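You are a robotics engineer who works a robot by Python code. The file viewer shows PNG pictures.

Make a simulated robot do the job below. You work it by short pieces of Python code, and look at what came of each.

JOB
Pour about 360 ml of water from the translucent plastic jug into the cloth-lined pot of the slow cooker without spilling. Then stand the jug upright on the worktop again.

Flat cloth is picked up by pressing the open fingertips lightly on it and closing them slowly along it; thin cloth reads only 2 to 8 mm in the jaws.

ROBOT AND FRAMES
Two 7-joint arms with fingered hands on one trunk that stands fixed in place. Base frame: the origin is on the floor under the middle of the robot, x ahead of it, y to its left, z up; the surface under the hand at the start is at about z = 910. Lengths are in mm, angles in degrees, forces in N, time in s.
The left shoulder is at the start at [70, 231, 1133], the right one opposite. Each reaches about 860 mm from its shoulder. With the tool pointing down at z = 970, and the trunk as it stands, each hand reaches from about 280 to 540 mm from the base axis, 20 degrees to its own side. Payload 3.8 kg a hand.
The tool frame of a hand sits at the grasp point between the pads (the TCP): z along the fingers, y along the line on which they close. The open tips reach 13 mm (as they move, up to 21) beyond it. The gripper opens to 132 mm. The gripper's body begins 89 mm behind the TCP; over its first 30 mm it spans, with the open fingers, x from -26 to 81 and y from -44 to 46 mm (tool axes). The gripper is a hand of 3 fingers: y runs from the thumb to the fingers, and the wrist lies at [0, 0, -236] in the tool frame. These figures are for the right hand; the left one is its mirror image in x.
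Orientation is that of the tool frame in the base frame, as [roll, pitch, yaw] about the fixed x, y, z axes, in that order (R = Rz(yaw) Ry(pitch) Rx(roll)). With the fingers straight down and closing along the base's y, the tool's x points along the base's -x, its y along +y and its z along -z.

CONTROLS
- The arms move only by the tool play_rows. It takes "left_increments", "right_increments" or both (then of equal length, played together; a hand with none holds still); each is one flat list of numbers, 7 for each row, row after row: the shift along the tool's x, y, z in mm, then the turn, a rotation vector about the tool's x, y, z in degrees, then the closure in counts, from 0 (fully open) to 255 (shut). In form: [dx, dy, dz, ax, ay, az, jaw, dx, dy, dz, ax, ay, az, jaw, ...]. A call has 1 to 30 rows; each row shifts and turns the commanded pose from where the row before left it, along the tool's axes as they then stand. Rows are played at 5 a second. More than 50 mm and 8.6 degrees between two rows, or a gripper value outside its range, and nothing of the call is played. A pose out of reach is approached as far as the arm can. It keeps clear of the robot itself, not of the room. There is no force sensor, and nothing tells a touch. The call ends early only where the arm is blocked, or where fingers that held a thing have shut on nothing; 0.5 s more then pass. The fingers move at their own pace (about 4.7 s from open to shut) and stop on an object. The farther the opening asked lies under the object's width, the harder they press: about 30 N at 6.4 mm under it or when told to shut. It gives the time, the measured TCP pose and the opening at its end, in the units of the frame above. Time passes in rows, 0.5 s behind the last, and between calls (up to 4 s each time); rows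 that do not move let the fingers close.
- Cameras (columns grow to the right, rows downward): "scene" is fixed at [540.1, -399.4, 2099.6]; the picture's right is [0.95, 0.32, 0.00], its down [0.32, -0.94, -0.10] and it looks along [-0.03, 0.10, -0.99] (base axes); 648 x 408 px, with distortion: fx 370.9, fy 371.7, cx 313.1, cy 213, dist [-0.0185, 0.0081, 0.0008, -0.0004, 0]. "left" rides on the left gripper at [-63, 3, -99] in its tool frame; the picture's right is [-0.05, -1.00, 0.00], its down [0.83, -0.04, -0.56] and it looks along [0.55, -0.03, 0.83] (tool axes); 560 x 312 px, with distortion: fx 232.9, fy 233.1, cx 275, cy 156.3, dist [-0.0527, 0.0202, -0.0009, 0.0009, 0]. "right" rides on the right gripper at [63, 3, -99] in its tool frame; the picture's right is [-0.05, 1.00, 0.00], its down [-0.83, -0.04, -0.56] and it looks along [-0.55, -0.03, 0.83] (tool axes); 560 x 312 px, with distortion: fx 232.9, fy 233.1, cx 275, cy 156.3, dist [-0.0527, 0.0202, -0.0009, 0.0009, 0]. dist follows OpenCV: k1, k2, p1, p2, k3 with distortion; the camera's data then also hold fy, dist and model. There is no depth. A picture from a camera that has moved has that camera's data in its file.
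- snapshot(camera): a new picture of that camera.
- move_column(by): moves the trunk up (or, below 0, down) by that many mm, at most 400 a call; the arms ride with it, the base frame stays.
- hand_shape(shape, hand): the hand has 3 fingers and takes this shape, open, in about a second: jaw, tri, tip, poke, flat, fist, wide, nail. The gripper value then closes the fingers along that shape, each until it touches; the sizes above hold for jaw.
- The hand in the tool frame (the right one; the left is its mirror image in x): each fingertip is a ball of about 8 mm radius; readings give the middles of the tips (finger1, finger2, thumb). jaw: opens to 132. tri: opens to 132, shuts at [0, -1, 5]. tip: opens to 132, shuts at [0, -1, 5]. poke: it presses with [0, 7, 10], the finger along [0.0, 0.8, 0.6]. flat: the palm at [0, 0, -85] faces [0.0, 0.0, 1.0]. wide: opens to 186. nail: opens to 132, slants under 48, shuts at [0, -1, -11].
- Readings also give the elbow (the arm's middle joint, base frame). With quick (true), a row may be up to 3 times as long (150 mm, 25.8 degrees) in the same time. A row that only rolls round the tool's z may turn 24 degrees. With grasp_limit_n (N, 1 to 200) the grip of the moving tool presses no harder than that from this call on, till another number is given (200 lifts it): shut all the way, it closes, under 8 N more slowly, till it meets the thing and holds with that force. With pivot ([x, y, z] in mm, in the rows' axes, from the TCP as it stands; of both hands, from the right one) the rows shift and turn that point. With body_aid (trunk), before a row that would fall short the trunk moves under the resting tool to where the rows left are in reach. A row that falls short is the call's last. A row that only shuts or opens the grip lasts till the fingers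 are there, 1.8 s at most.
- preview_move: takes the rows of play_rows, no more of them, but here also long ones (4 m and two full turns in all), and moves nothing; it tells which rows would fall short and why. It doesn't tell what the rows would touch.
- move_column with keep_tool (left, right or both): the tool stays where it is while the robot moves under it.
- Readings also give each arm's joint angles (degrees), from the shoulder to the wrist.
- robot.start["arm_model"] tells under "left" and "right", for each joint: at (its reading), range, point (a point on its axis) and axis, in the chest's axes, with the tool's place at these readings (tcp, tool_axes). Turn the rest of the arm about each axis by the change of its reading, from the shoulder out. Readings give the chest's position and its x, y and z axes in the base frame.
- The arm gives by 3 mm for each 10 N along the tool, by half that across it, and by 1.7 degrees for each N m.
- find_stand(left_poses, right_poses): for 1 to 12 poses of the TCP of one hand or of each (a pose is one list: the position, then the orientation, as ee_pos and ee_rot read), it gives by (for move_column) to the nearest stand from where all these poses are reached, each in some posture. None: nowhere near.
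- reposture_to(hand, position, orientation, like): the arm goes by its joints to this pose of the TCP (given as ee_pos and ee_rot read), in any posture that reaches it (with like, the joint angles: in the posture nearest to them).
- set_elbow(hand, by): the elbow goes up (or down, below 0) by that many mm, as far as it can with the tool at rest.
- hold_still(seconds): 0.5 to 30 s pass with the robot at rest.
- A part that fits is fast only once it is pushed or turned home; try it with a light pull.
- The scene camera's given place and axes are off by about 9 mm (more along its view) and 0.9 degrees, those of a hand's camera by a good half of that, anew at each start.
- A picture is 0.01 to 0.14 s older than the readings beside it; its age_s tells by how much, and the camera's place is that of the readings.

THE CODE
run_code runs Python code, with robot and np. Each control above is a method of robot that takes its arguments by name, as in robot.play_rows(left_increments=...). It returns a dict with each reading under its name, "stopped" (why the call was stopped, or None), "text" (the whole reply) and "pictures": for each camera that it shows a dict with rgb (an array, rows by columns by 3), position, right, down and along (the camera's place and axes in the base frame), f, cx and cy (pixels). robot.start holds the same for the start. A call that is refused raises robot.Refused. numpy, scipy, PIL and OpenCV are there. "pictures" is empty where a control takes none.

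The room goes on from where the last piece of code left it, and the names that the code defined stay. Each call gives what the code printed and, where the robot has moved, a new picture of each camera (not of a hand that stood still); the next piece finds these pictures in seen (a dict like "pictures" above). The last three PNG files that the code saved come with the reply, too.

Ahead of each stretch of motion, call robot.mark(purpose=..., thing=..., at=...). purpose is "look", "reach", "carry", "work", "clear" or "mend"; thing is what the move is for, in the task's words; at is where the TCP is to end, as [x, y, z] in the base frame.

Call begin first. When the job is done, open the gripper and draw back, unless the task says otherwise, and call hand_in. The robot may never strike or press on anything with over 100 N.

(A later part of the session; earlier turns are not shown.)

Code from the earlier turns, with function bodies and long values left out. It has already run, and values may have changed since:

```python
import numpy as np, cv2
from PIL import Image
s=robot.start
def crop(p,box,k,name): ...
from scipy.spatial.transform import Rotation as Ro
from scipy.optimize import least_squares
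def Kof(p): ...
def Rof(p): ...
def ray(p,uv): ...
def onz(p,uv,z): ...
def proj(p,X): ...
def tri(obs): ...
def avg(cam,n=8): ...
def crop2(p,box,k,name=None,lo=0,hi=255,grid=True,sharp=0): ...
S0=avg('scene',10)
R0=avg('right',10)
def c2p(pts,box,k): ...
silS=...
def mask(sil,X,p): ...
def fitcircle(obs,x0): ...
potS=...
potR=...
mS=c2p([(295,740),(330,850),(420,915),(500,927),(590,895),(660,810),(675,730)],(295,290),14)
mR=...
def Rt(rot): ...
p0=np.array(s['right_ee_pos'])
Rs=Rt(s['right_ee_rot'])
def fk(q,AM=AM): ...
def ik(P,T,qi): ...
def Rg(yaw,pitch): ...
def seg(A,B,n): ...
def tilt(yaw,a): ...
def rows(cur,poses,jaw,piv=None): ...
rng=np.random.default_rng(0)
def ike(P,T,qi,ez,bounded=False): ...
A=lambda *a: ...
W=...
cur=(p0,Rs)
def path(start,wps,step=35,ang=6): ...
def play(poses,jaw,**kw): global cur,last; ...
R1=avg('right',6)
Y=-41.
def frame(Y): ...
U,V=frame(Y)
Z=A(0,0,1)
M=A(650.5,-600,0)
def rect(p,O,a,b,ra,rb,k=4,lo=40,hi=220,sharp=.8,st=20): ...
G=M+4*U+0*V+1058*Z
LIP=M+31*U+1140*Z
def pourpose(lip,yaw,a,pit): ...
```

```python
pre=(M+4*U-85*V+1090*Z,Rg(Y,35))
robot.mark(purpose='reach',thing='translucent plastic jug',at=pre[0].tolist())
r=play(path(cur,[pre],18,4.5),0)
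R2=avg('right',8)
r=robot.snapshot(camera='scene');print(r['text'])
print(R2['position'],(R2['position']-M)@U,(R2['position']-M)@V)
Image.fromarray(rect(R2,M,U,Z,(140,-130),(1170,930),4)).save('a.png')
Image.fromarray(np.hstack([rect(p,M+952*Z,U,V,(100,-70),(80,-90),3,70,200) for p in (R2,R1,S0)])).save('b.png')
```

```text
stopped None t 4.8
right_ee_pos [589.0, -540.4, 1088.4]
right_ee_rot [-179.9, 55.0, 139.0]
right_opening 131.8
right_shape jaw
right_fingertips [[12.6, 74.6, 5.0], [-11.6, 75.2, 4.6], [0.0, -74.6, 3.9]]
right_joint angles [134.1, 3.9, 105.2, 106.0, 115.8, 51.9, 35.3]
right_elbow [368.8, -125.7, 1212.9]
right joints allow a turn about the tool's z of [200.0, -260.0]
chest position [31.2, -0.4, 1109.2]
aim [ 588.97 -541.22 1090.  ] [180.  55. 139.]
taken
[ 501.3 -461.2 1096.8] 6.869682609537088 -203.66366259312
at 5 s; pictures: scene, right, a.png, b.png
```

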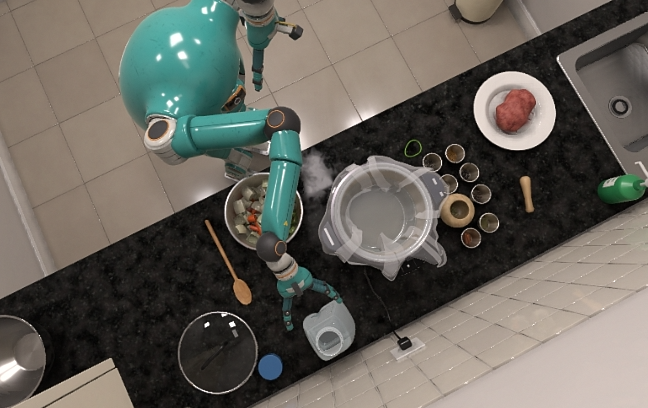

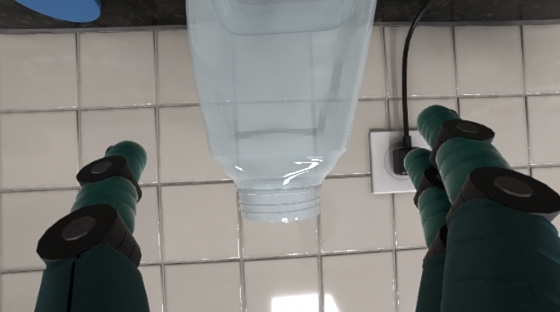

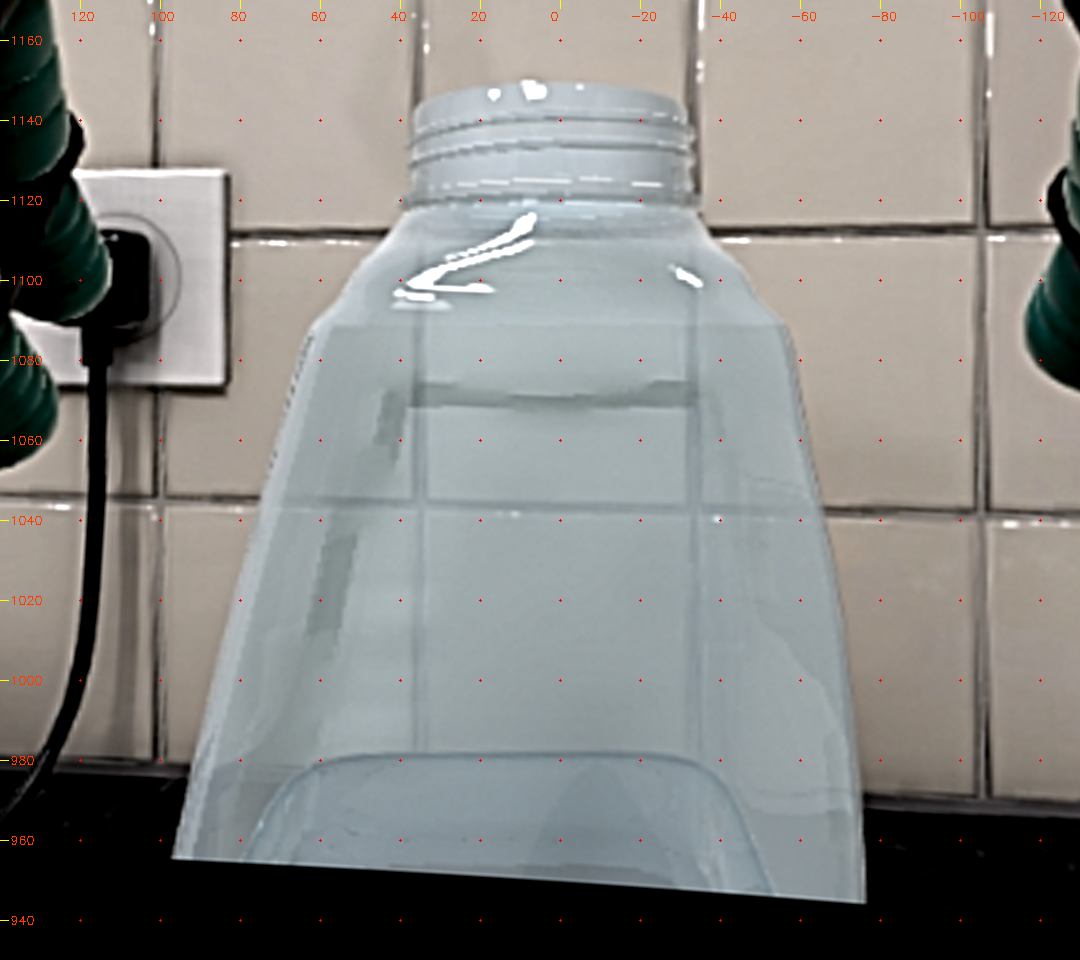

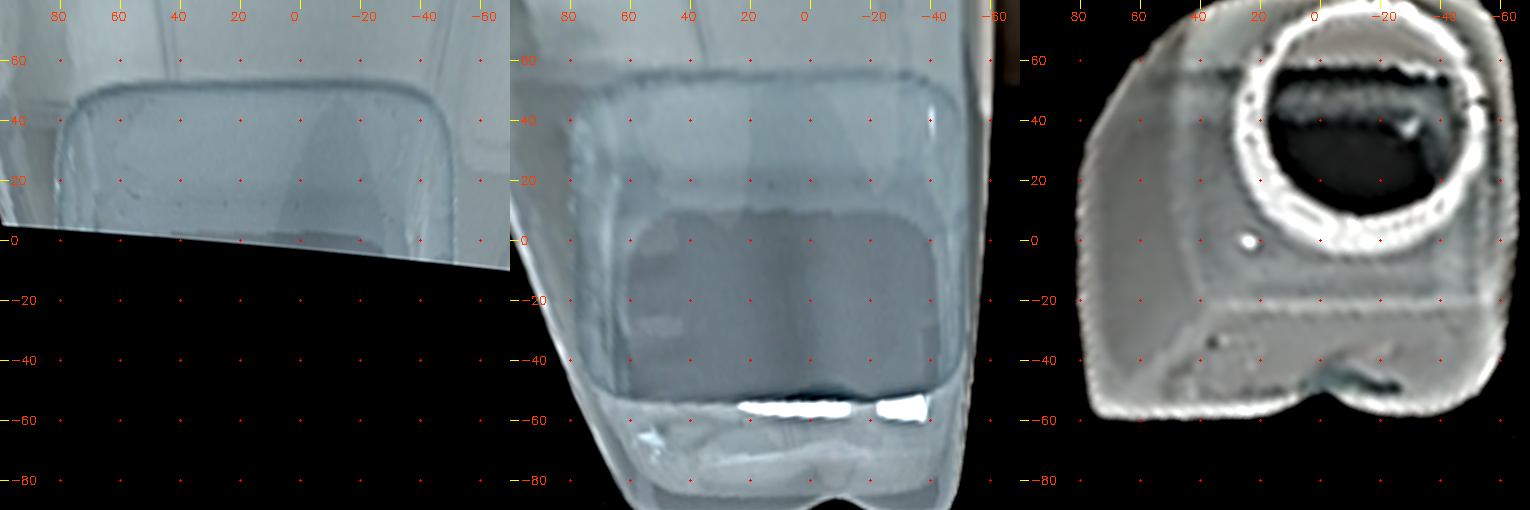

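```python
Uw,Vw=frame(-44.3);Ow=A(766,-649,0)
ims=[rect(p,Ow,Uw,Z,(380,-320),(1300,890),1,40,220,st=100) for p in (R0,R1,R2,S0)]
Image.fromarray(np.vstack([np.hstack(ims[:2]),np.hstack(ims[2:])])).save('a.png')
ims=[rect(p,910*Z,A(1,0,0),A(0,1,0),(200,900),(-250,-900),1,10,90,st=100) for p in (R0,R1,R2,S0)]
Image.fromarray(np.vstack([np.hstack(ims[:2]),np.hstack(ims[2:])])).save('b.png')
Image.fromarray(np.hstack([crop2(R2,(80,100,170,200),8,None,0,120),crop2(R2,(390,90,480,190),8,None,0,120)])).save('c.png')
```

```text
at 5 s; pictures: a.png, b.png, c.png
```

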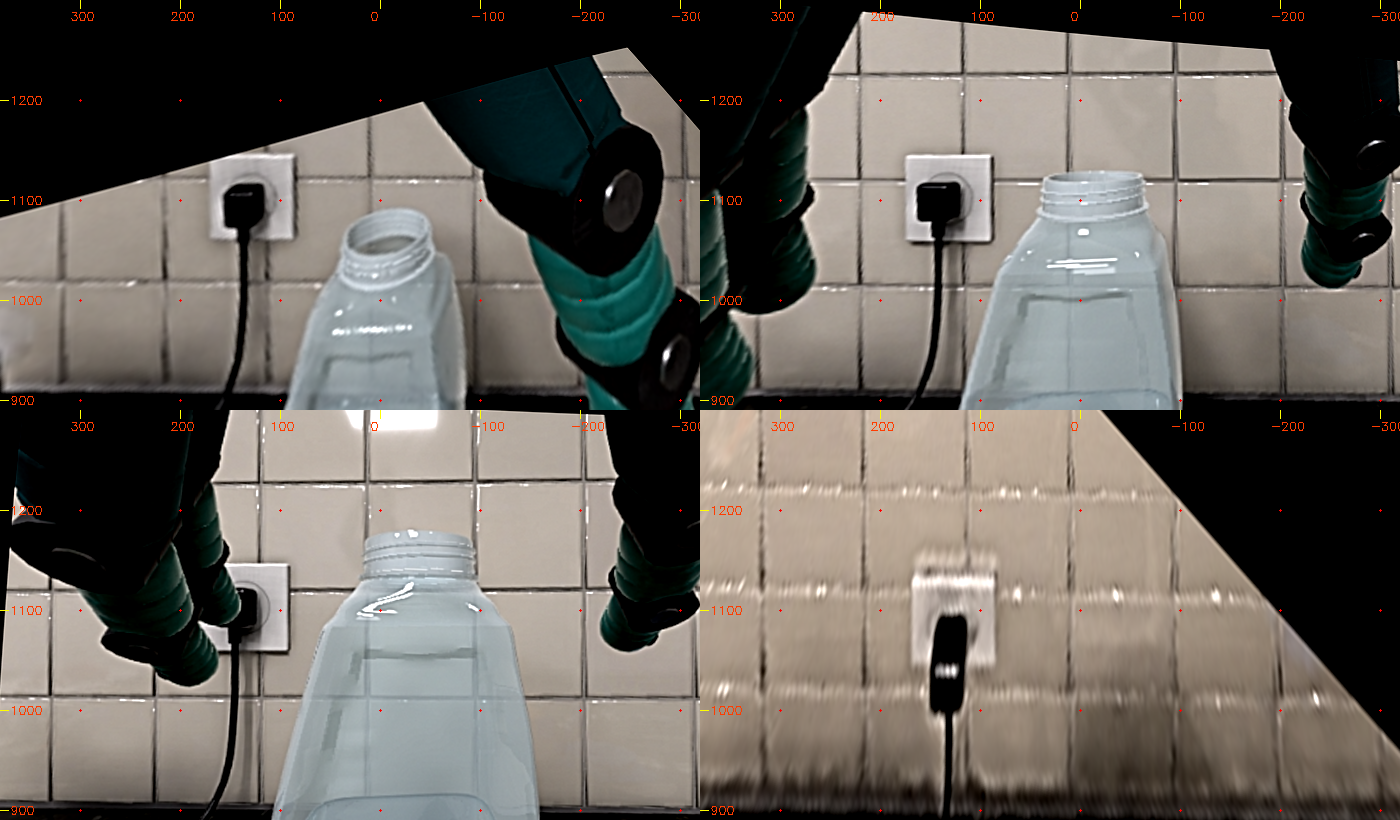

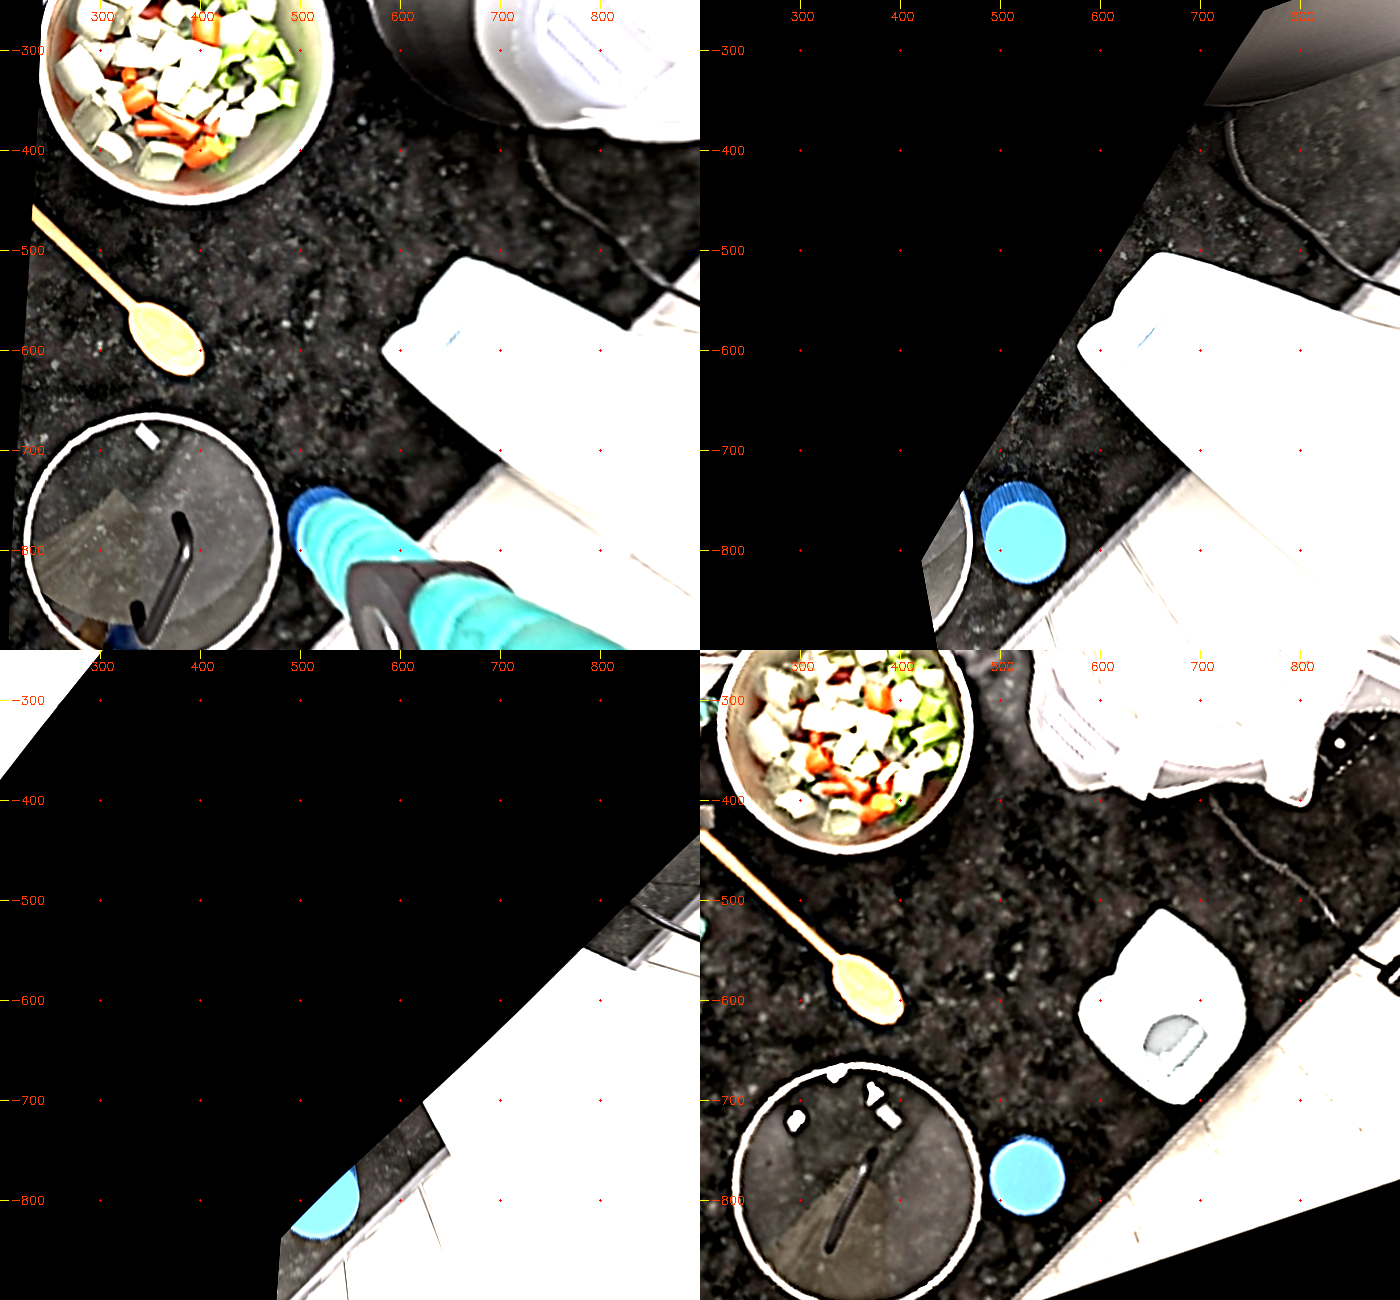

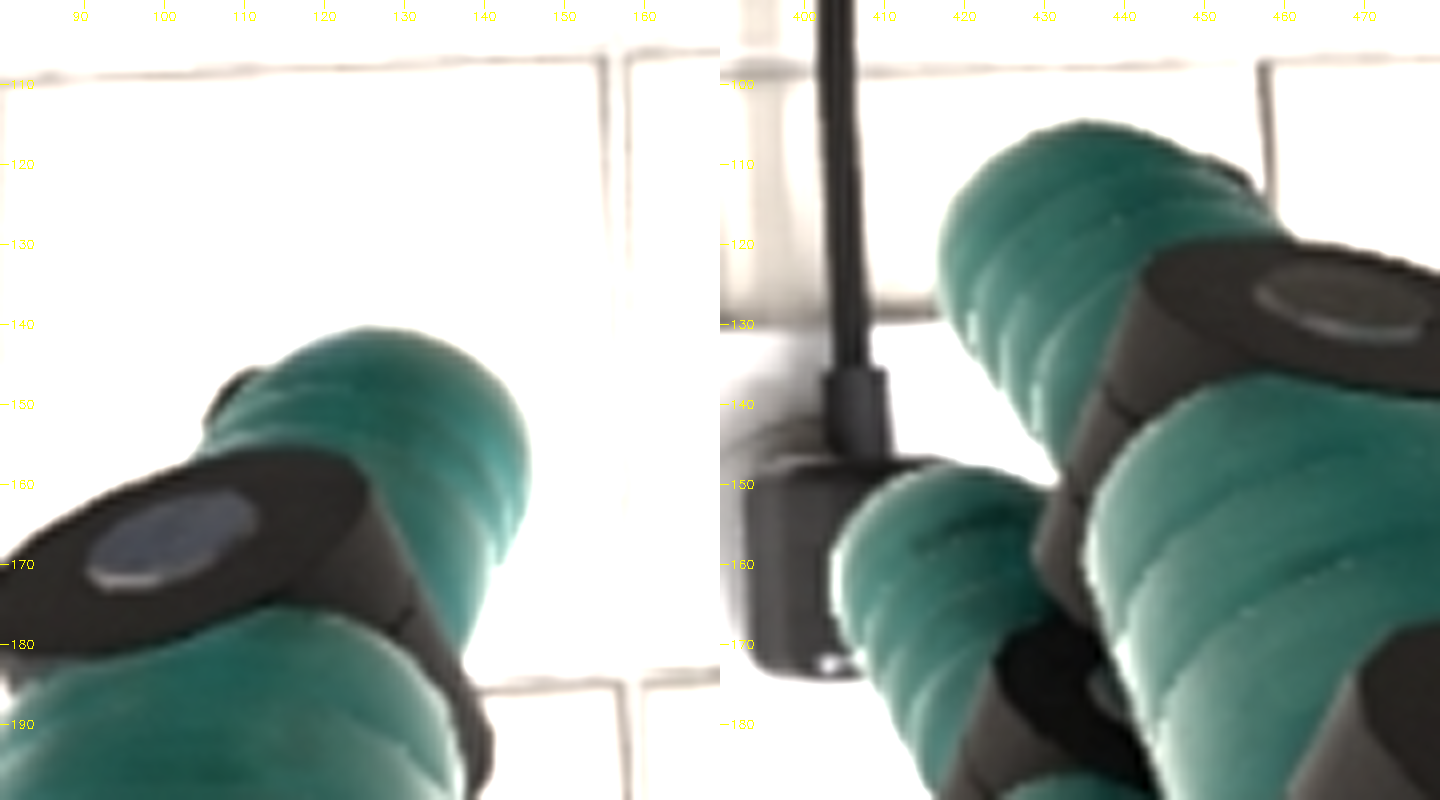

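```python
def patch(p,O,a,b,h,k=1):
    t=np.arange(-h*k,h*k+1)/k; aa,bb=np.meshgrid(t,t)
    uv=proj(p,O+aa.reshape(-1,1)*a+bb.reshape(-1,1)*b).astype(np.float32)
    return cv2.remap(p['f32'].mean(2),uv[:,0].reshape(aa.shape),uv[:,1].reshape(aa.shape),cv2.INTER_CUBIC,borderValue=999)
cams=[R0,R1,R2,S0]
gl={0:[(3,1),(2,1),(1,1),(0,2),(2,2)],1:[(2,1),(1,1),(2,2),(2,3),(1,3),(0,3),(-1,3),(-1,2),(-1,1),(-2,1),(-2,2)],2:[(3,1),(2,1),(1,1),(1,3),(0,3),(-1,3),(-2,3),(-2,2),(-2,1),(-3,1)],3:[(3,1),(2,1),(0,1),(-1,1),(-2,1),(3,2),(2,2),(0,2),(-1,2),(3,3),(2,3),(1,3),(0,3)]}
wobs=[]
for c,l in gl.items():
    for i,j in l:
        O=Ow+(10+105.5*i)*Uw+(908+106*j)*Z
        a=patch(cams[c],O,Uw,Z,13,2);t=np.arange(-26,27)/2
        def cen(pr):
            w=np.abs(np.gradient(cv2.GaussianBlur(pr.reshape(-1,1),(0,0),1).ravel()));w=np.clip(w-.3*w.max(),0,None);return (w*t).sum()/w.sum()
        du=cen(np.median(a,0));dz=cen(np.median(a,1))
        wobs.append((c,i,j,proj(cams[c],O+du*Uw+dz*Z)[0]))
tobs=[]
ex,ey=A(1,0,0),A(0,1,0)
for c1,c2 in [(0,3),(1,3),(0,1)]:
  for x in range(220,900,30):
    for y in range(-850,-250,30):
        O=A(x,y,910);a=patch(cams[c1],O,ex,ey,22);b=patch(cams[c2],O,ex,ey,33)
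        if a.max()>85 or b[8:-8,8:-8].max()>85: continue
        g=lambda a: cv2.GaussianBlur(np.clip(a,0,70),(0,0),2)-cv2.GaussianBlur(np.clip(a,0,70),(0,0),10)
        m=cv2.matchTemplate(g(b),g(a),cv2.TM_CCOEFF_NORMED);_,mx,_,(i,j)=cv2.minMaxLoc(m)
        if mx<.8 or min(i,j)==0 or max(i,j)==22: continue
        sub=lambda a,b,c:.5*(a-c)/(a-2*b+c)
        d=A(i-11+sub(*m[j,i-1:i+2]),j-11+sub(*m[j-1:j+2,i]),0)
        tobs.append((c1,c2,proj(cams[c1],O)[0],proj(cams[c2],O+d)[0]))
print(len(wobs),[(c,sum(o[:2]==c for o in tobs)) for c in [(0,3),(1,3),(0,1)]])
def corr(p,x):
    q=dict(p);R=Rof(p);q['position']=p['position']+R.T@x[:3];R=Ro.from_rotvec(np.radians(x[3:6])).as_matrix()@R;q['right'],q['down'],q['along']=R;return q
tips=p0+np.array(s['right_fingertips'])@Rs.T; tipuv=np.array([(436.5,121.5),(421,162.5),(126.5,157)])
print('tips nominal',proj(R0,tips))
def res(x,parts=False):
    cs=[corr(corr(c,x[:6]),x[18+6*i:24+6*i]) for i,c in enumerate(cams[:3])]+[corr(S0,x[6:12])]
    u,v=frame(x[12])
    a=np.concatenate([proj(cs[c],Ow+x[13]*v+(x[14]+x[16]*i)*u+(x[15]+x[16]*j)*Z)[0]-uv for c,i,j,uv in wobs])
    b=np.concatenate([proj(cs[c2],onz(cs[c1],u1,x[17]))[0]-u2 for c1,c2,u1,u2 in tobs])
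    t=(proj(corr(R0,x[:6]),tips)-tipuv).ravel()
    if parts: return a,b,t,cs
    return np.r_[a/.6,b/.3,t/1.5,x[:3]/3,x[3:6]/.35,x[6:9]/7,x[9:12]/.6,x[18:]/np.tile([.5,.5,.5,.08,.08,.08],3)]
sol=least_squares(res,np.r_[np.zeros(12),-44.3,0,10,908,106,910,np.zeros(18)],loss='soft_l1')
xc=sol.x;a,b,t,cs=res(xc,True);print(xc,a.std(),b.std(),t)
print('sd',np.sqrt(np.diag(np.linalg.inv(sol.jac.T@sol.jac)))[:18])
C0,C1,C2,CS=cs
print(fitcircle([(CS,potS),(C0,potR)],[680,-233,1100,130.]))
print(fitcircle([(CS,mS),(C0,mR)],[650,-600,1138,35.]))
Image.fromarray(np.hstack([rect(p,M,U,Z,(110,-80),(1170,900),4) for p in (C2,C1)])).save('a.png')
Image.fromarray(np.hstack([rect(p,M+952*Z,U,V,(100,-70),(80,-90),3,70,200) for p in (C2,C1,CS)])).save('b.png')
```

```text
39 [((0, 3), 77), ((1, 3), 19), ((0, 1), 19)]
tips nominal [[424.34 119.94]
 [412.58 160.69]
 [135.71 155.92]]
[ -0.88  -1.58   7.87   0.23  -0.29  -0.07   0.63  -1.27  -2.15  -0.25  -0.06  -0.37 -45.04  -5.49  11.41 912.72 103.51 911.24  -0.07  -0.02   0.05  -0.
  -0.02   0.02   0.36  -0.02  -0.28   0.01  -0.04  -0.02  -0.21  -0.03   0.27   0.     0.04  -0.02] 0.48078826290191967 0.24492507224127819 [-1.   -1.78  0.6   0.41  0.13  1.29]
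sd [0.61 0.61 0.66 0.1  0.13 0.08 3.25 3.09 2.36 0.16 0.17 0.12 0.17 1.3  0.95 1.28 0.35 1.25]
(array([ 678.53, -232.69, 1117.24,  134.65]), array([ 1.71,  1.94, -0.03, -2.39,  0.11,  0.45,  1.87,  2.19,  0.02,  0.2 ,  1.77,  2.29, -0.54, -2.68, -0.93, -0.04,  1.62, -0.49, -6.62,  2.66,  6.19,
       -4.09, -5.21]))
(array([ 649.25, -596.58, 1136.72,   33.18]), array([ 1.03,  0.68, -0.51, -0.49, -0.22,  0.68,  1.24, -1.49, -0.03, -0.38,  0.34,  0.4 , -0.9 , -1.82,  0.53,  0.71,  0.23]))
at 5 s; pictures: a.png, b.png
```

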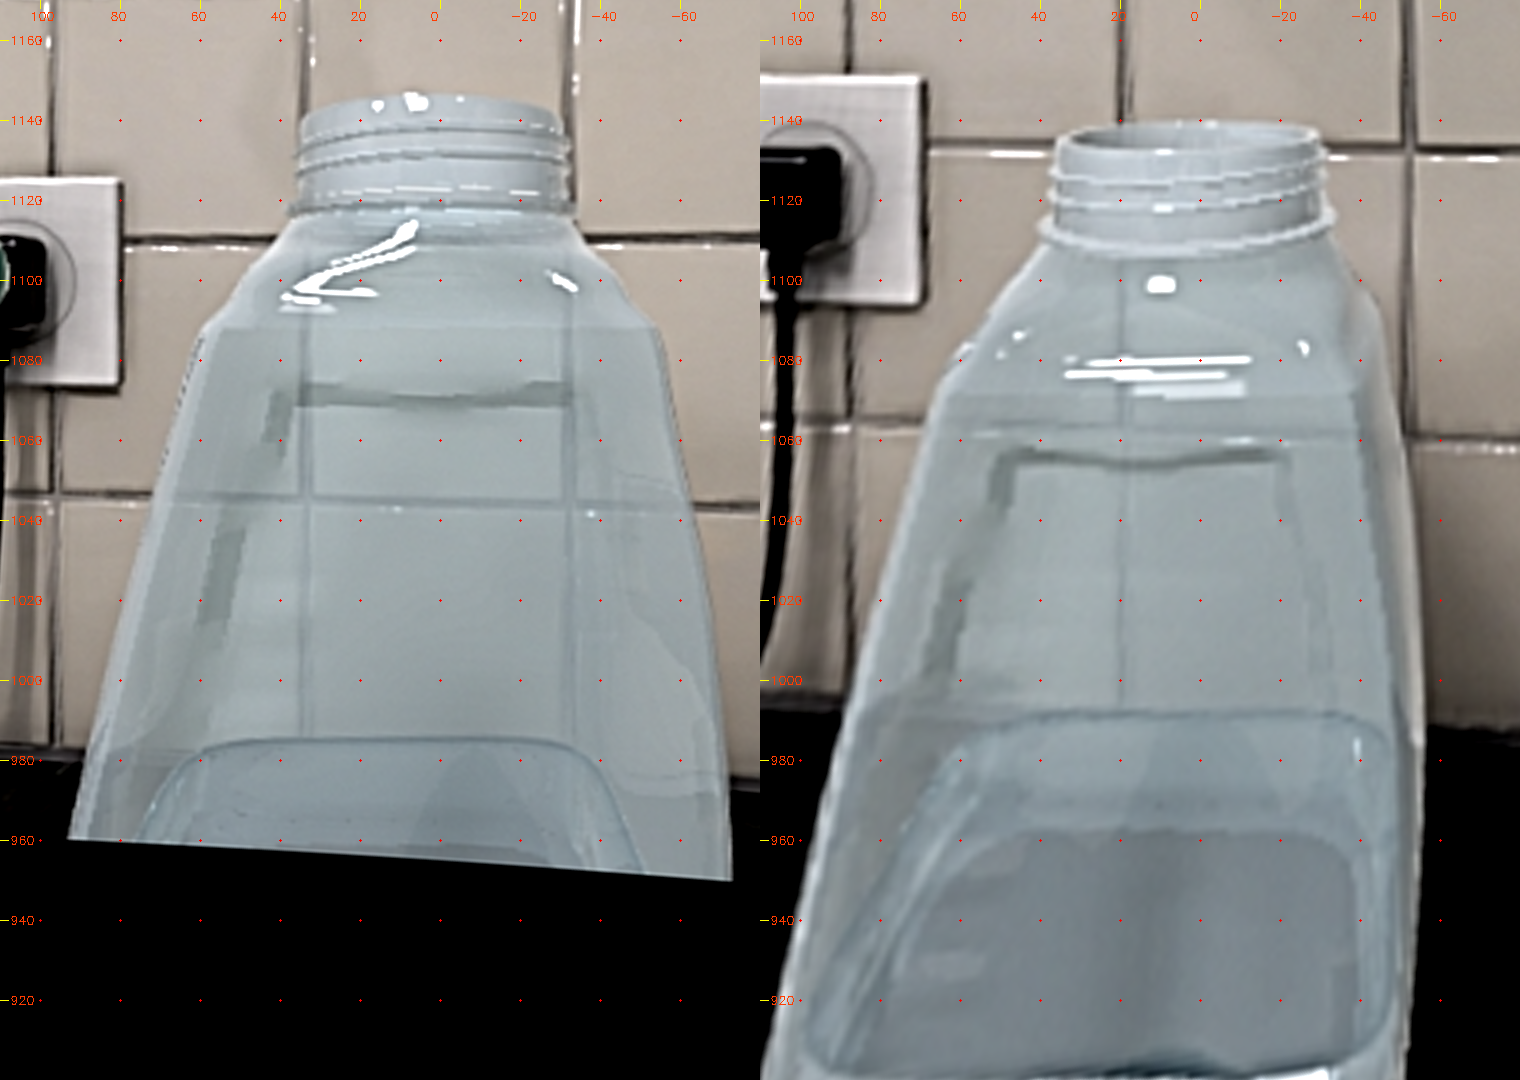

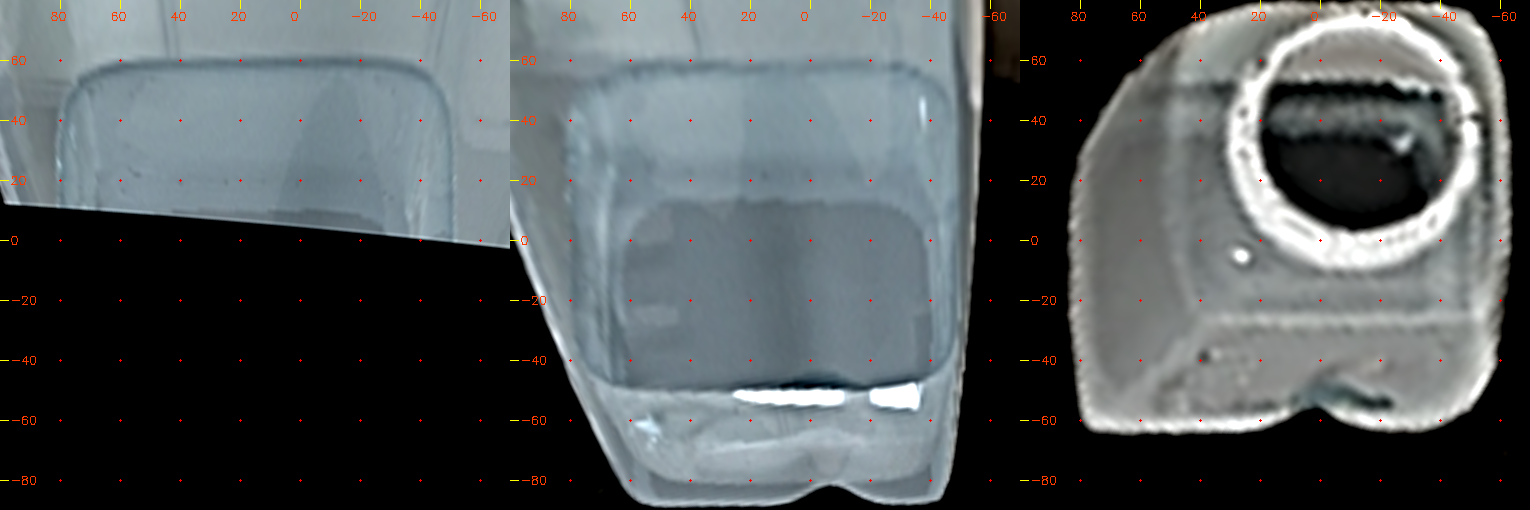

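```python
def r2uv(p,pts,off=0):
    pts=np.array(pts,float);return proj(p,M+(110-(pts[:,:1]-off)/4)*U+(1170-pts[:,1:]/4)*Z)
s2=r2uv(C2,[(292,225),(250,270),(230,300),(203,328),(182,400),(160,480),(138,560),(115,650),(92,740),(68,838),(580,230),(615,270),(640,310),(660,335),(678,420),(695,510),(710,600),(722,700),(729,800),(733,878)])
s1=r2uv(C1,[(1048,248),(1000,305),(975,340),(948,370),(925,440),(900,530),(875,620),(850,720),(822,810),(797,920),(772,1030),(1336,245),(1365,295),(1381,320),(1392,400),(1405,470),(1416,560),(1422,660),(1425,780),(1421,900),(1410,1060)],760)
B=np.array([U,V,Z])
def onplane(p,uv,O,n):
    d=ray(p,uv);return p['position']+d*np.asarray(((O-p['position'])@n)/(d@n))[...,None]
print('C2 front corners\n',((onplane(C2,s2,M-51*V,V)-M)@B.T)[:,[0,2]].round(1).tolist())
print('C1 front left\n',((onplane(C1,s1[:11],M-52*V,V)-M)@B.T)[:,[0,2]].round(1).tolist())
print('C1 right mid\n',((onplane(C1,s1[11:],M-3*V,V)-M)@B.T)[:,[0,2]].round(1).tolist())
print('scene at 915',((onz(CS,silS,915)-M)@B.T)[:,:2].round().tolist())
Image.fromarray(np.hstack([rect(C0,p0+Rs[:,0]*x,Rs[:,1],Rs[:,2],(-95,95),(25,-95),4,0,150,st=10) for x in (3,15)])).save('a.png')
```

```text
C2 front corners
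 [[28.8, 1108.8], [36.6, 1100.5], [40.3, 1095.0], [45.3, 1089.8], [49.2, 1076.5], [53.2, 1061.7], [57.3, 1046.9], [61.5, 1030.3], [65.8, 1013.7], [70.2, 995.6], [-24.4, 1107.9], [-30.9, 1100.5], [-35.5, 1093.1], [-39.2, 1088.5], [-42.5, 1072.8], [-45.7, 1056.2], [-48.4, 1039.5], [-50.7, 1021.1], [-51.9, 1002.6], [-52.7, 988.2]]
C1 front left
 [[20.3, 1119.8], [29.8, 1108.5], [34.8, 1101.5], [40.2, 1095.5], [44.7, 1081.6], [49.7, 1063.7], [54.7, 1045.8], [59.7, 1025.9], [65.2, 1007.9], [70.2, 986.0], [75.2, 964.2]]
C1 right mid
 [[-34.2, 1109.4], [-41.3, 1097.1], [-45.3, 1090.9], [-48.0, 1071.1], [-51.2, 1053.8], [-53.9, 1031.6], [-55.4, 1006.9], [-56.2, 977.2], [-55.2, 947.6], [-52.5, 908.1]]
scene at 915 [[77.0, -59.0], [80.0, -52.0], [83.0, -26.0], [84.0, -1.0], [83.0, 24.0], [79.0, 39.0], [71.0, 54.0], [58.0, 70.0], [45.0, 80.0], [28.0, 87.0], [11.0, 89.0], [-12.0, 89.0], [-33.0, 89.0], [-45.0, 88.0], [-54.0, 85.0], [-60.0, 78.0], [-66.0, 62.0], [-69.0, 37.0], [-68.0, 10.0], [-65.0, -13.0], [-63.0, -35.0], [-57.0, -47.0], [-50.0, -54.0], [-36.0, -59.0], [-18.0, -58.0], [-7.0, -54.0], [-0.0, -50.0], [7.0, -53.0], [19.0, -57.0], [42.0, -59.0], [66.0, -59.0]]
at 5 s; pictures: a.png
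```

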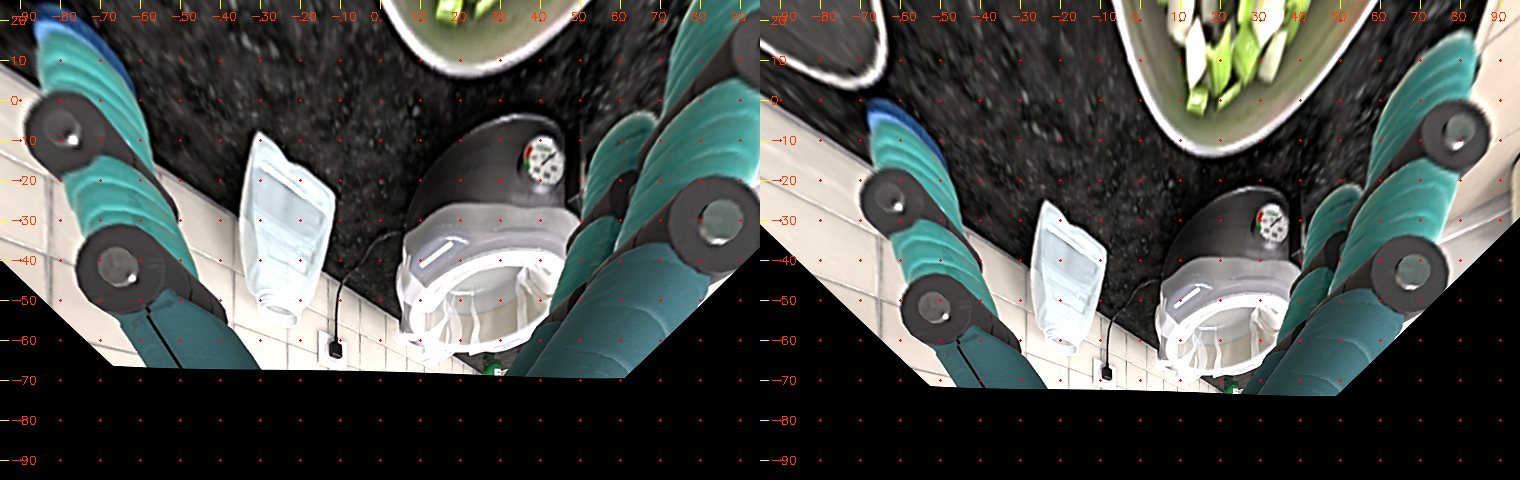

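```python
grasp=(M+6*U-14*V+1063*Z,Rg(-39,28))
robot.mark(purpose='reach',thing='translucent plastic jug',at=grasp[0].tolist())
ps=path(cur,[grasp],13,3)
r=play(ps+[grasp]*3,[0]*(len(ps)+1)+[255,255])
def camR(n=4): return corr(avg('right',n),xc[:6])
def camS(n=4): return corr(avg('scene',n),xc[6:12])
C3=camR(6);S3=camS()
Image.fromarray(rect(C3,M-3*V,U,Z,(130,-120),(1170,950),4)).save('a.png')
Image.fromarray(np.hstack([rect(p,M+1060*Z,U,V,(110,-90),(80,-130),3,20,200) for p in (S3,CS)])).save('b.png')
```

```text
stopped None t 8.3
right_ee_pos [643.5, -584.4, 1061.8]
right_ee_rot [179.6, 61.8, 140.7]
right_opening 106.0
right_shape jaw
right_fingertips [[12.7, 61.9, 6.2], [-12.1, 57.9, 5.4], [-0.5, -60.3, 5.0]]
right_joint angles [124.4, 9.7, 106.4, 95.2, 131.6, 47.1, 30.3]
right_elbow [387.8, -165.3, 1168.2]
right joints allow a turn about the tool's z of [210.0, -260.0]
chest position [31.1, -0.3, 1109.1]
aim [ 643.87 -586.29 1063.  ] [-180.   62.  141.]
at 8 s; pictures: scene, right, a.png, b.png
```

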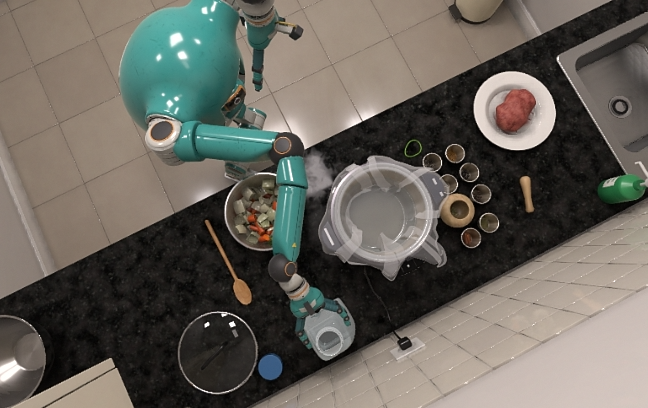

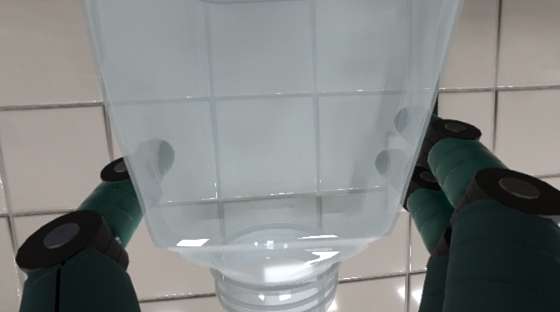

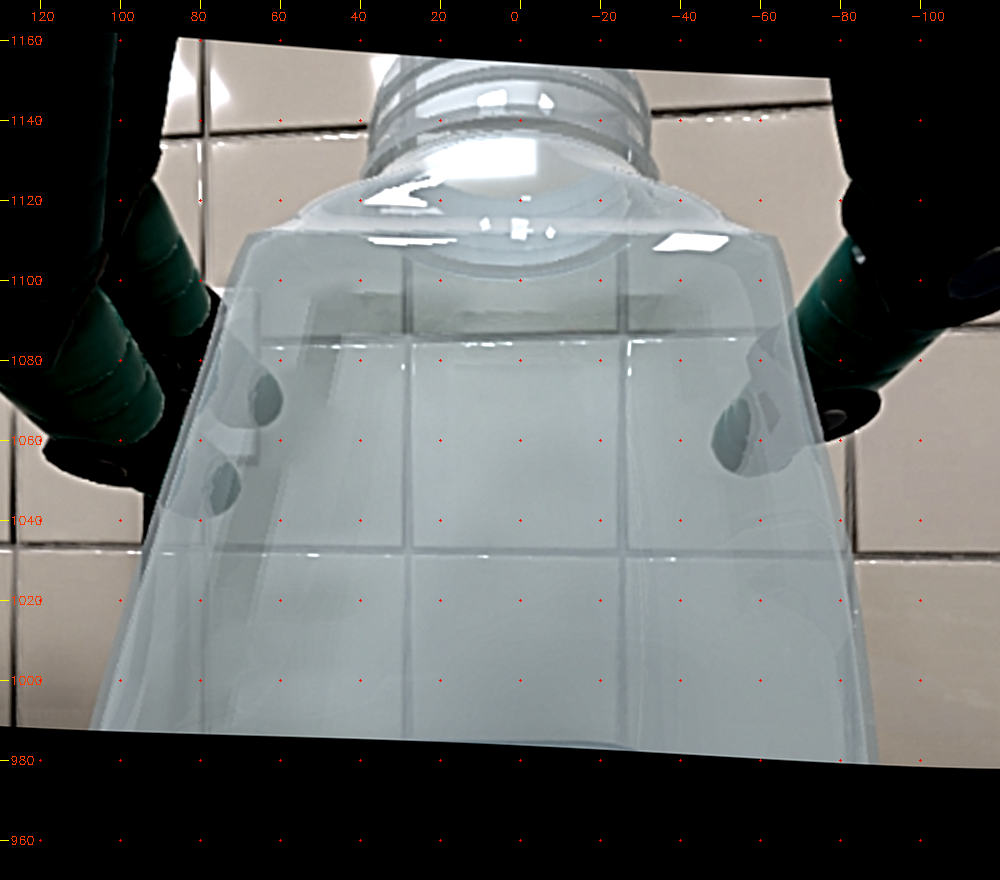

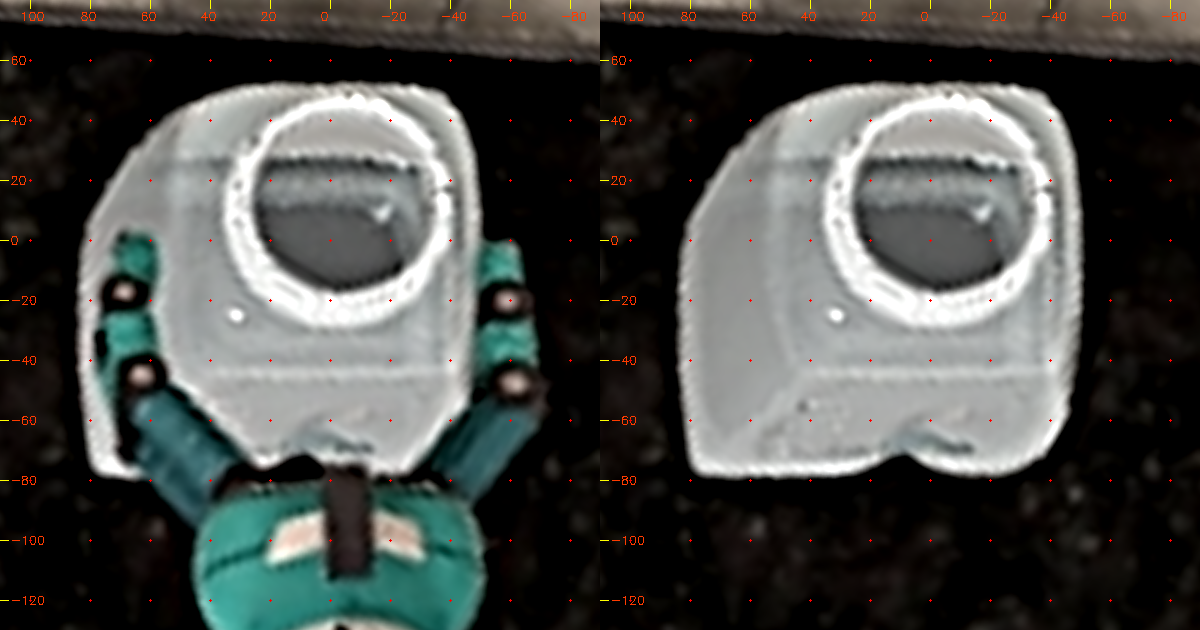

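```python
gm=(np.array(last['right_ee_pos']),Rt(last['right_ee_rot']))
robot.mark(purpose='carry',thing='translucent plastic jug',at=(grasp[0]+60*Z).tolist())
r=play([(grasp[0]+h*Z,grasp[1]) for h in (3,9,19,32,45,55,60)],255)
C4=camR(6)
d=np.dstack([C3['f32'].mean(2),C4['f32'].mean(2),C4['f32'].mean(2)])
crop2({'f32':d,'rgb':d},(0,0,560,312),3,'a.png',40,220)
```

```text
stopped None t 10.1
right_ee_pos [644.9, -585.4, 1120.7]
right_ee_rot [179.6, 62.1, 140.7]
right_opening 105.7
right_shape jaw
right_fingertips [[12.7, 61.9, 6.2], [-12.1, 57.9, 5.4], [-0.5, -60.3, 5.0]]
right_joint angles [130.4, 11.9, 103.6, 92.3, 122.2, 48.0, 34.9]
right_elbow [379.9, -170.8, 1205.4]
right joints allow a turn about the tool's z of [210.0, -260.0]
chest position [31.9, -0.4, 1108.3]
aim [ 643.87 -586.29 1123.  ] [-180.   62.  141.]
at 10 s; pictures: scene, right, a.png
```

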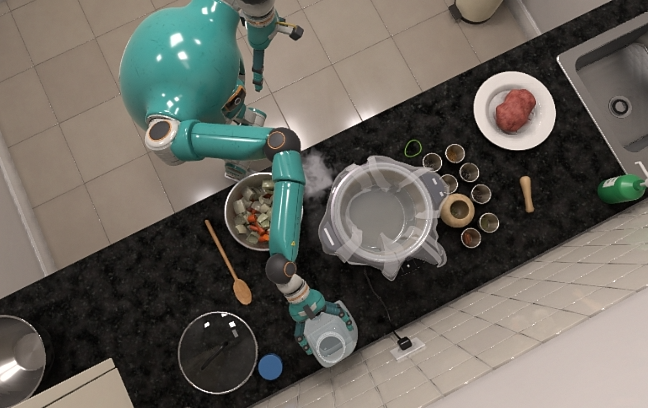

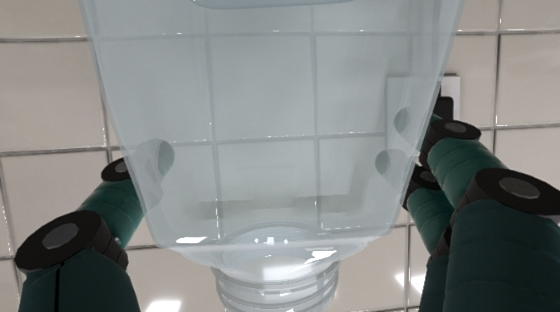

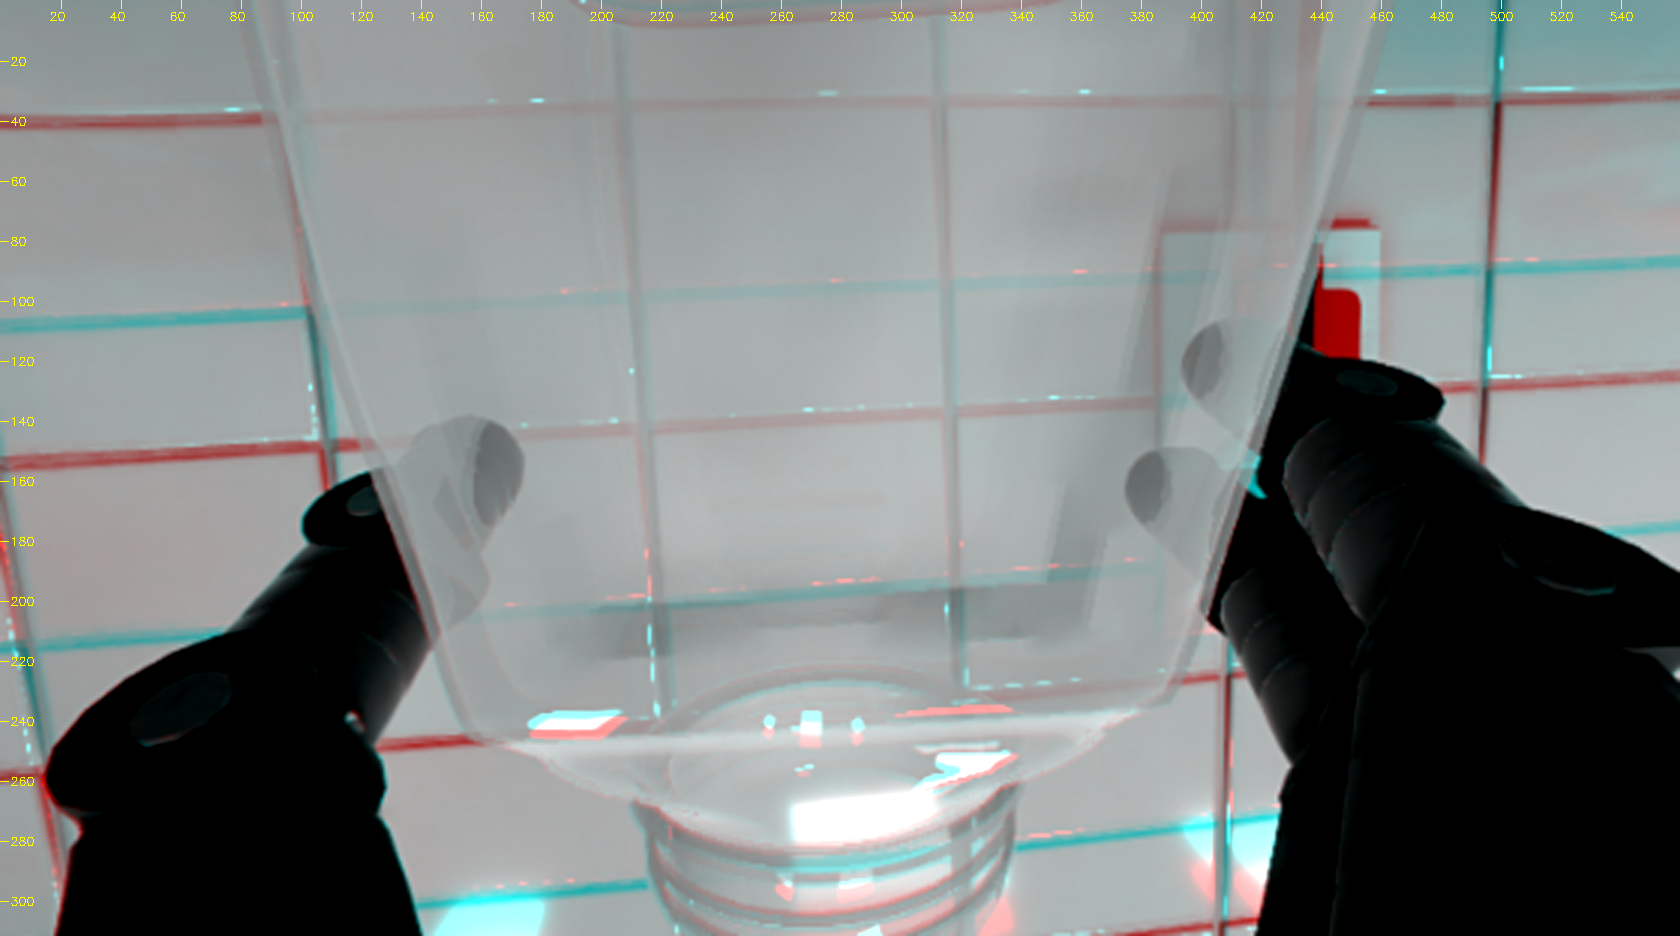

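```python
zs=A(911,915,935,957,975,995,1013,1030,1050,1070,1089,1100,1110,1116,1137)
oL=A(82,83,84,82.5,80,76.5,73,69,63.5,58,52.5,46.5,39,35,35)
oR=A(-52,-53,-54.5,-55.5,-56,-56,-55,-54,-51.5,-48,-45,-41,-34,-31.4,-31.4)
oD=A(56,56,56.5,56.5,56,55,54,53,51,49,47,44,37,33.2,33.2)
oN=A(6,6,6,6,6,6,6,6,6,5.5,4.5,2.8,2.1,2,2)
def section(z,t=0,n=72):
    g=lambda a:np.interp(z,zs,a); t=t*np.interp(z,[1089,1116],[1,.55])
    L,R,D,N=g(oL)-t,g(oR)+t*np.interp(z,[1000,1089],[1.6,1]),g(oD)-t,g(oN)
    a=np.linspace(0,2*np.pi,n,endpoint=False);c,s_=np.cos(a),np.sin(a);r=(abs(c)**N+abs(s_)**N)**(-1/N)
    return np.c_[(L+R)/2+(L-R)/2*r*c,-2.5+D*r*s_,np.full(n,z)],(L,R,D,N)
def cavity(t=4,zb=915):
    X=rng.uniform([-60,-62,zb],[86,58,1137],(1500000,3));vol=146*120*(1137-zb)/len(X)/1000
    z=X[:,2];g=lambda a:np.interp(z,zs,a);tt=t*np.interp(z,[1089,1116],[1,.55])
    L,R,D,N=g(oL)-tt,g(oR)+tt*np.interp(z,[1000,1089],[1.6,1]),g(oD)-tt,g(oN)
    m=abs((X[:,0]-(L+R)/2)/((L-R)/2))**N+abs((X[:,1]+2.5)/D)**N<1
    return X[m],vol
CV,dv=cavity();lipJ=A(32.8,-2.5,1137)
print('cap',len(CV)*dv,'V0',(CV[:,2]<957.2).sum()*dv)
for a in (80,85,88,90,92,94,96,98,100,102,104,106):
    up=A(-np.sin(np.radians(a)),0,np.cos(np.radians(a)));print(a,round(((CV-lipJ)@up<0).sum()*dv),end='; ')
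# jug in tool frame: Xtool = RJ @ Xj + tJ
RJ0=gm[1].T@B.T; tJ0=gm[1].T@(M-gm[0])
def inhand(x):
    Q=Ro.from_rotvec(np.radians(x[3:])).as_matrix();c=A(0,0,5.5);return Q@RJ0,Q@(tJ0-c)+c+x[:3]
RJ,tJ=inhand(A(0,0,0,0,1.8,0))
print('\nbottom shift',B@gm[1]@((RJ@A(0,0,911)+tJ)-(RJ0@A(0,0,911)+tJ0)))
def Ttool(yaw,a):
    u_,v_=frame(yaw);return tilt(yaw,a)@np.array([u_,v_,Z]).T@np.linalg.inv(RJ)
def bylip(lip,yaw,a):
    T=Ttool(yaw,a);return (lip-T@(RJ@lipJ+tJ),T)
OUT=np.vstack([section(z,-1)[0] for z in np.arange(911,1138,5)])
HAND=np.array([[x,y,z] for x in(-26,0,26) for y,z in[(70,10),(74,-15),(70,-45),(55,-70),(46,-95),(46,-140),(50,-190),(55,-236)]]+[[81,y,z] for y in(-25,25) for z in(-89,-119)],float)
POT=A(678.5,-232.7,1120)
def clear(w):
    X=np.vstack([OUT@RJ.T+tJ,HAND])@w[1].T+w[0]
    r=np.linalg.norm(X[:,:2]-POT[:2],axis=1)
    d=np.hypot(np.maximum(np.maximum(r-172,85-r),0),np.maximum(X[:,2]-1124,0))
    return round(d.min()),round(-((X-Ow)@Vw).max()-6),round(np.linalg.norm(X-A(835,-543,1104),axis=1).min()-30)
yw=-2
WP=[(A(640,-570,1185),Ttool(-33,3)),(A(645,-520,1250),Ttool(-19,17)),(A(658,-450,1282),Ttool(-7,38)),(A(664,-385,1275),Ttool(yw,58)),bylip(POT+A(0,-35,122),yw,76)]
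pp=path(cur,WP,18,4)
for w in pp: print(w[0].round(),clear(w),(w[0]+w[1]@(RJ@lipJ+tJ)).round())
for a,h in [(86,92),(92,78),(98,68),(104,62)]: print(a,clear(bylip(POT+A(0,-28,h),yw,a)))
print(robot.preview_move(right_increments=rows(cur,WP+[bylip(POT+A(0,-28,78),yw,92),bylip(POT+A(0,-28,62),yw,107)],255))['text'])
```

```text
cap 2145.5447520000002 V0 542.51464896
80 1037; 85 820; 88 692; 90 606; 92 521; 94 436; 96 352; 98 267; 100 183; 102 104; 104 42; 106 8; 
bottom shift [-0.17 -4.66 -0.25]
[ 643. -582. 1138.] (93, 58, 83) [ 671. -571. 1213.]
[ 642. -578. 1154.] (93, 59, 81) [ 670. -564. 1228.]
[ 641. -574. 1170.] (95, 60, 79) [ 668. -558. 1244.]
[ 640. -570. 1185.] (92, 62, 79) [ 667. -552. 1259.]
[ 641. -560. 1198.] (88, 64, 80) [ 669. -538. 1270.]
[ 642. -550. 1211.] (83, 66, 81) [ 670. -523. 1282.]
[ 643. -540. 1224.] (78, 68, 84) [ 671. -509. 1293.]
[ 644. -530. 1237.] (74, 70, 87) [ 672. -495. 1304.]
[ 645. -520. 1250.] (72, 72, 90) [ 673. -480. 1315.]
[ 647. -510. 1255.] (69, 72, 91) [ 674. -466. 1317.]
[ 649. -500. 1259.] (66, 73, 91) [ 675. -452. 1319.]
[ 651. -490. 1264.] (63, 74, 92) [ 676. -439. 1320.]
[ 652. -480. 1268.] (61, 75, 91) [ 677. -425. 1322.]
[ 654. -470. 1273.] (60, 76, 91) [ 678. -412. 1323.]
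[ 656. -460. 1277.] (59, 77, 91) [ 679. -398. 1325.]
[ 658. -450. 1282.] (58, 78, 92) [ 679. -386. 1326.]
[ 659. -439. 1281.] (55, 81, 92) [ 679. -372. 1321.]
[ 660. -428. 1280.] (52, 84, 93) [ 680. -359. 1315.]
[ 661. -418. 1278.] (49, 87, 94) [ 680. -346. 1310.]
[ 662. -407. 1277.] (46, 91, 95) [ 680. -333. 1304.]
[ 663. -396. 1276.] (44, 95, 96) [ 680. -320. 1299.]
[ 664. -385. 1275.] (42, 99, 98) [ 680. -308. 1293.]
[ 664. -377. 1270.] (40, 103, 99) [ 680. -299. 1283.]
[ 663. -370. 1264.] (38, 107, 100) [ 679. -291. 1273.]
[ 663. -362. 1259.] (36, 112, 102) [ 679. -283. 1263.]
[ 663. -354. 1254.] (35, 118, 103) [ 679. -275. 1252.]
[ 663. -347. 1249.] (33, 123, 105) [ 679. -268. 1242.]
86 (31, 131, 106)
92 (29, 133, 109)
98 (23, 133, 115)
104 (22, 134, 124)
every row is in reach
right fingertips at the last pose, as now bent (base frame): [[659.0, -355.0, 1172.0], [671.0, -334.0, 1170.0], [670.0, -310.0, 1286.0]]
at 10 s; pictures: scene
```

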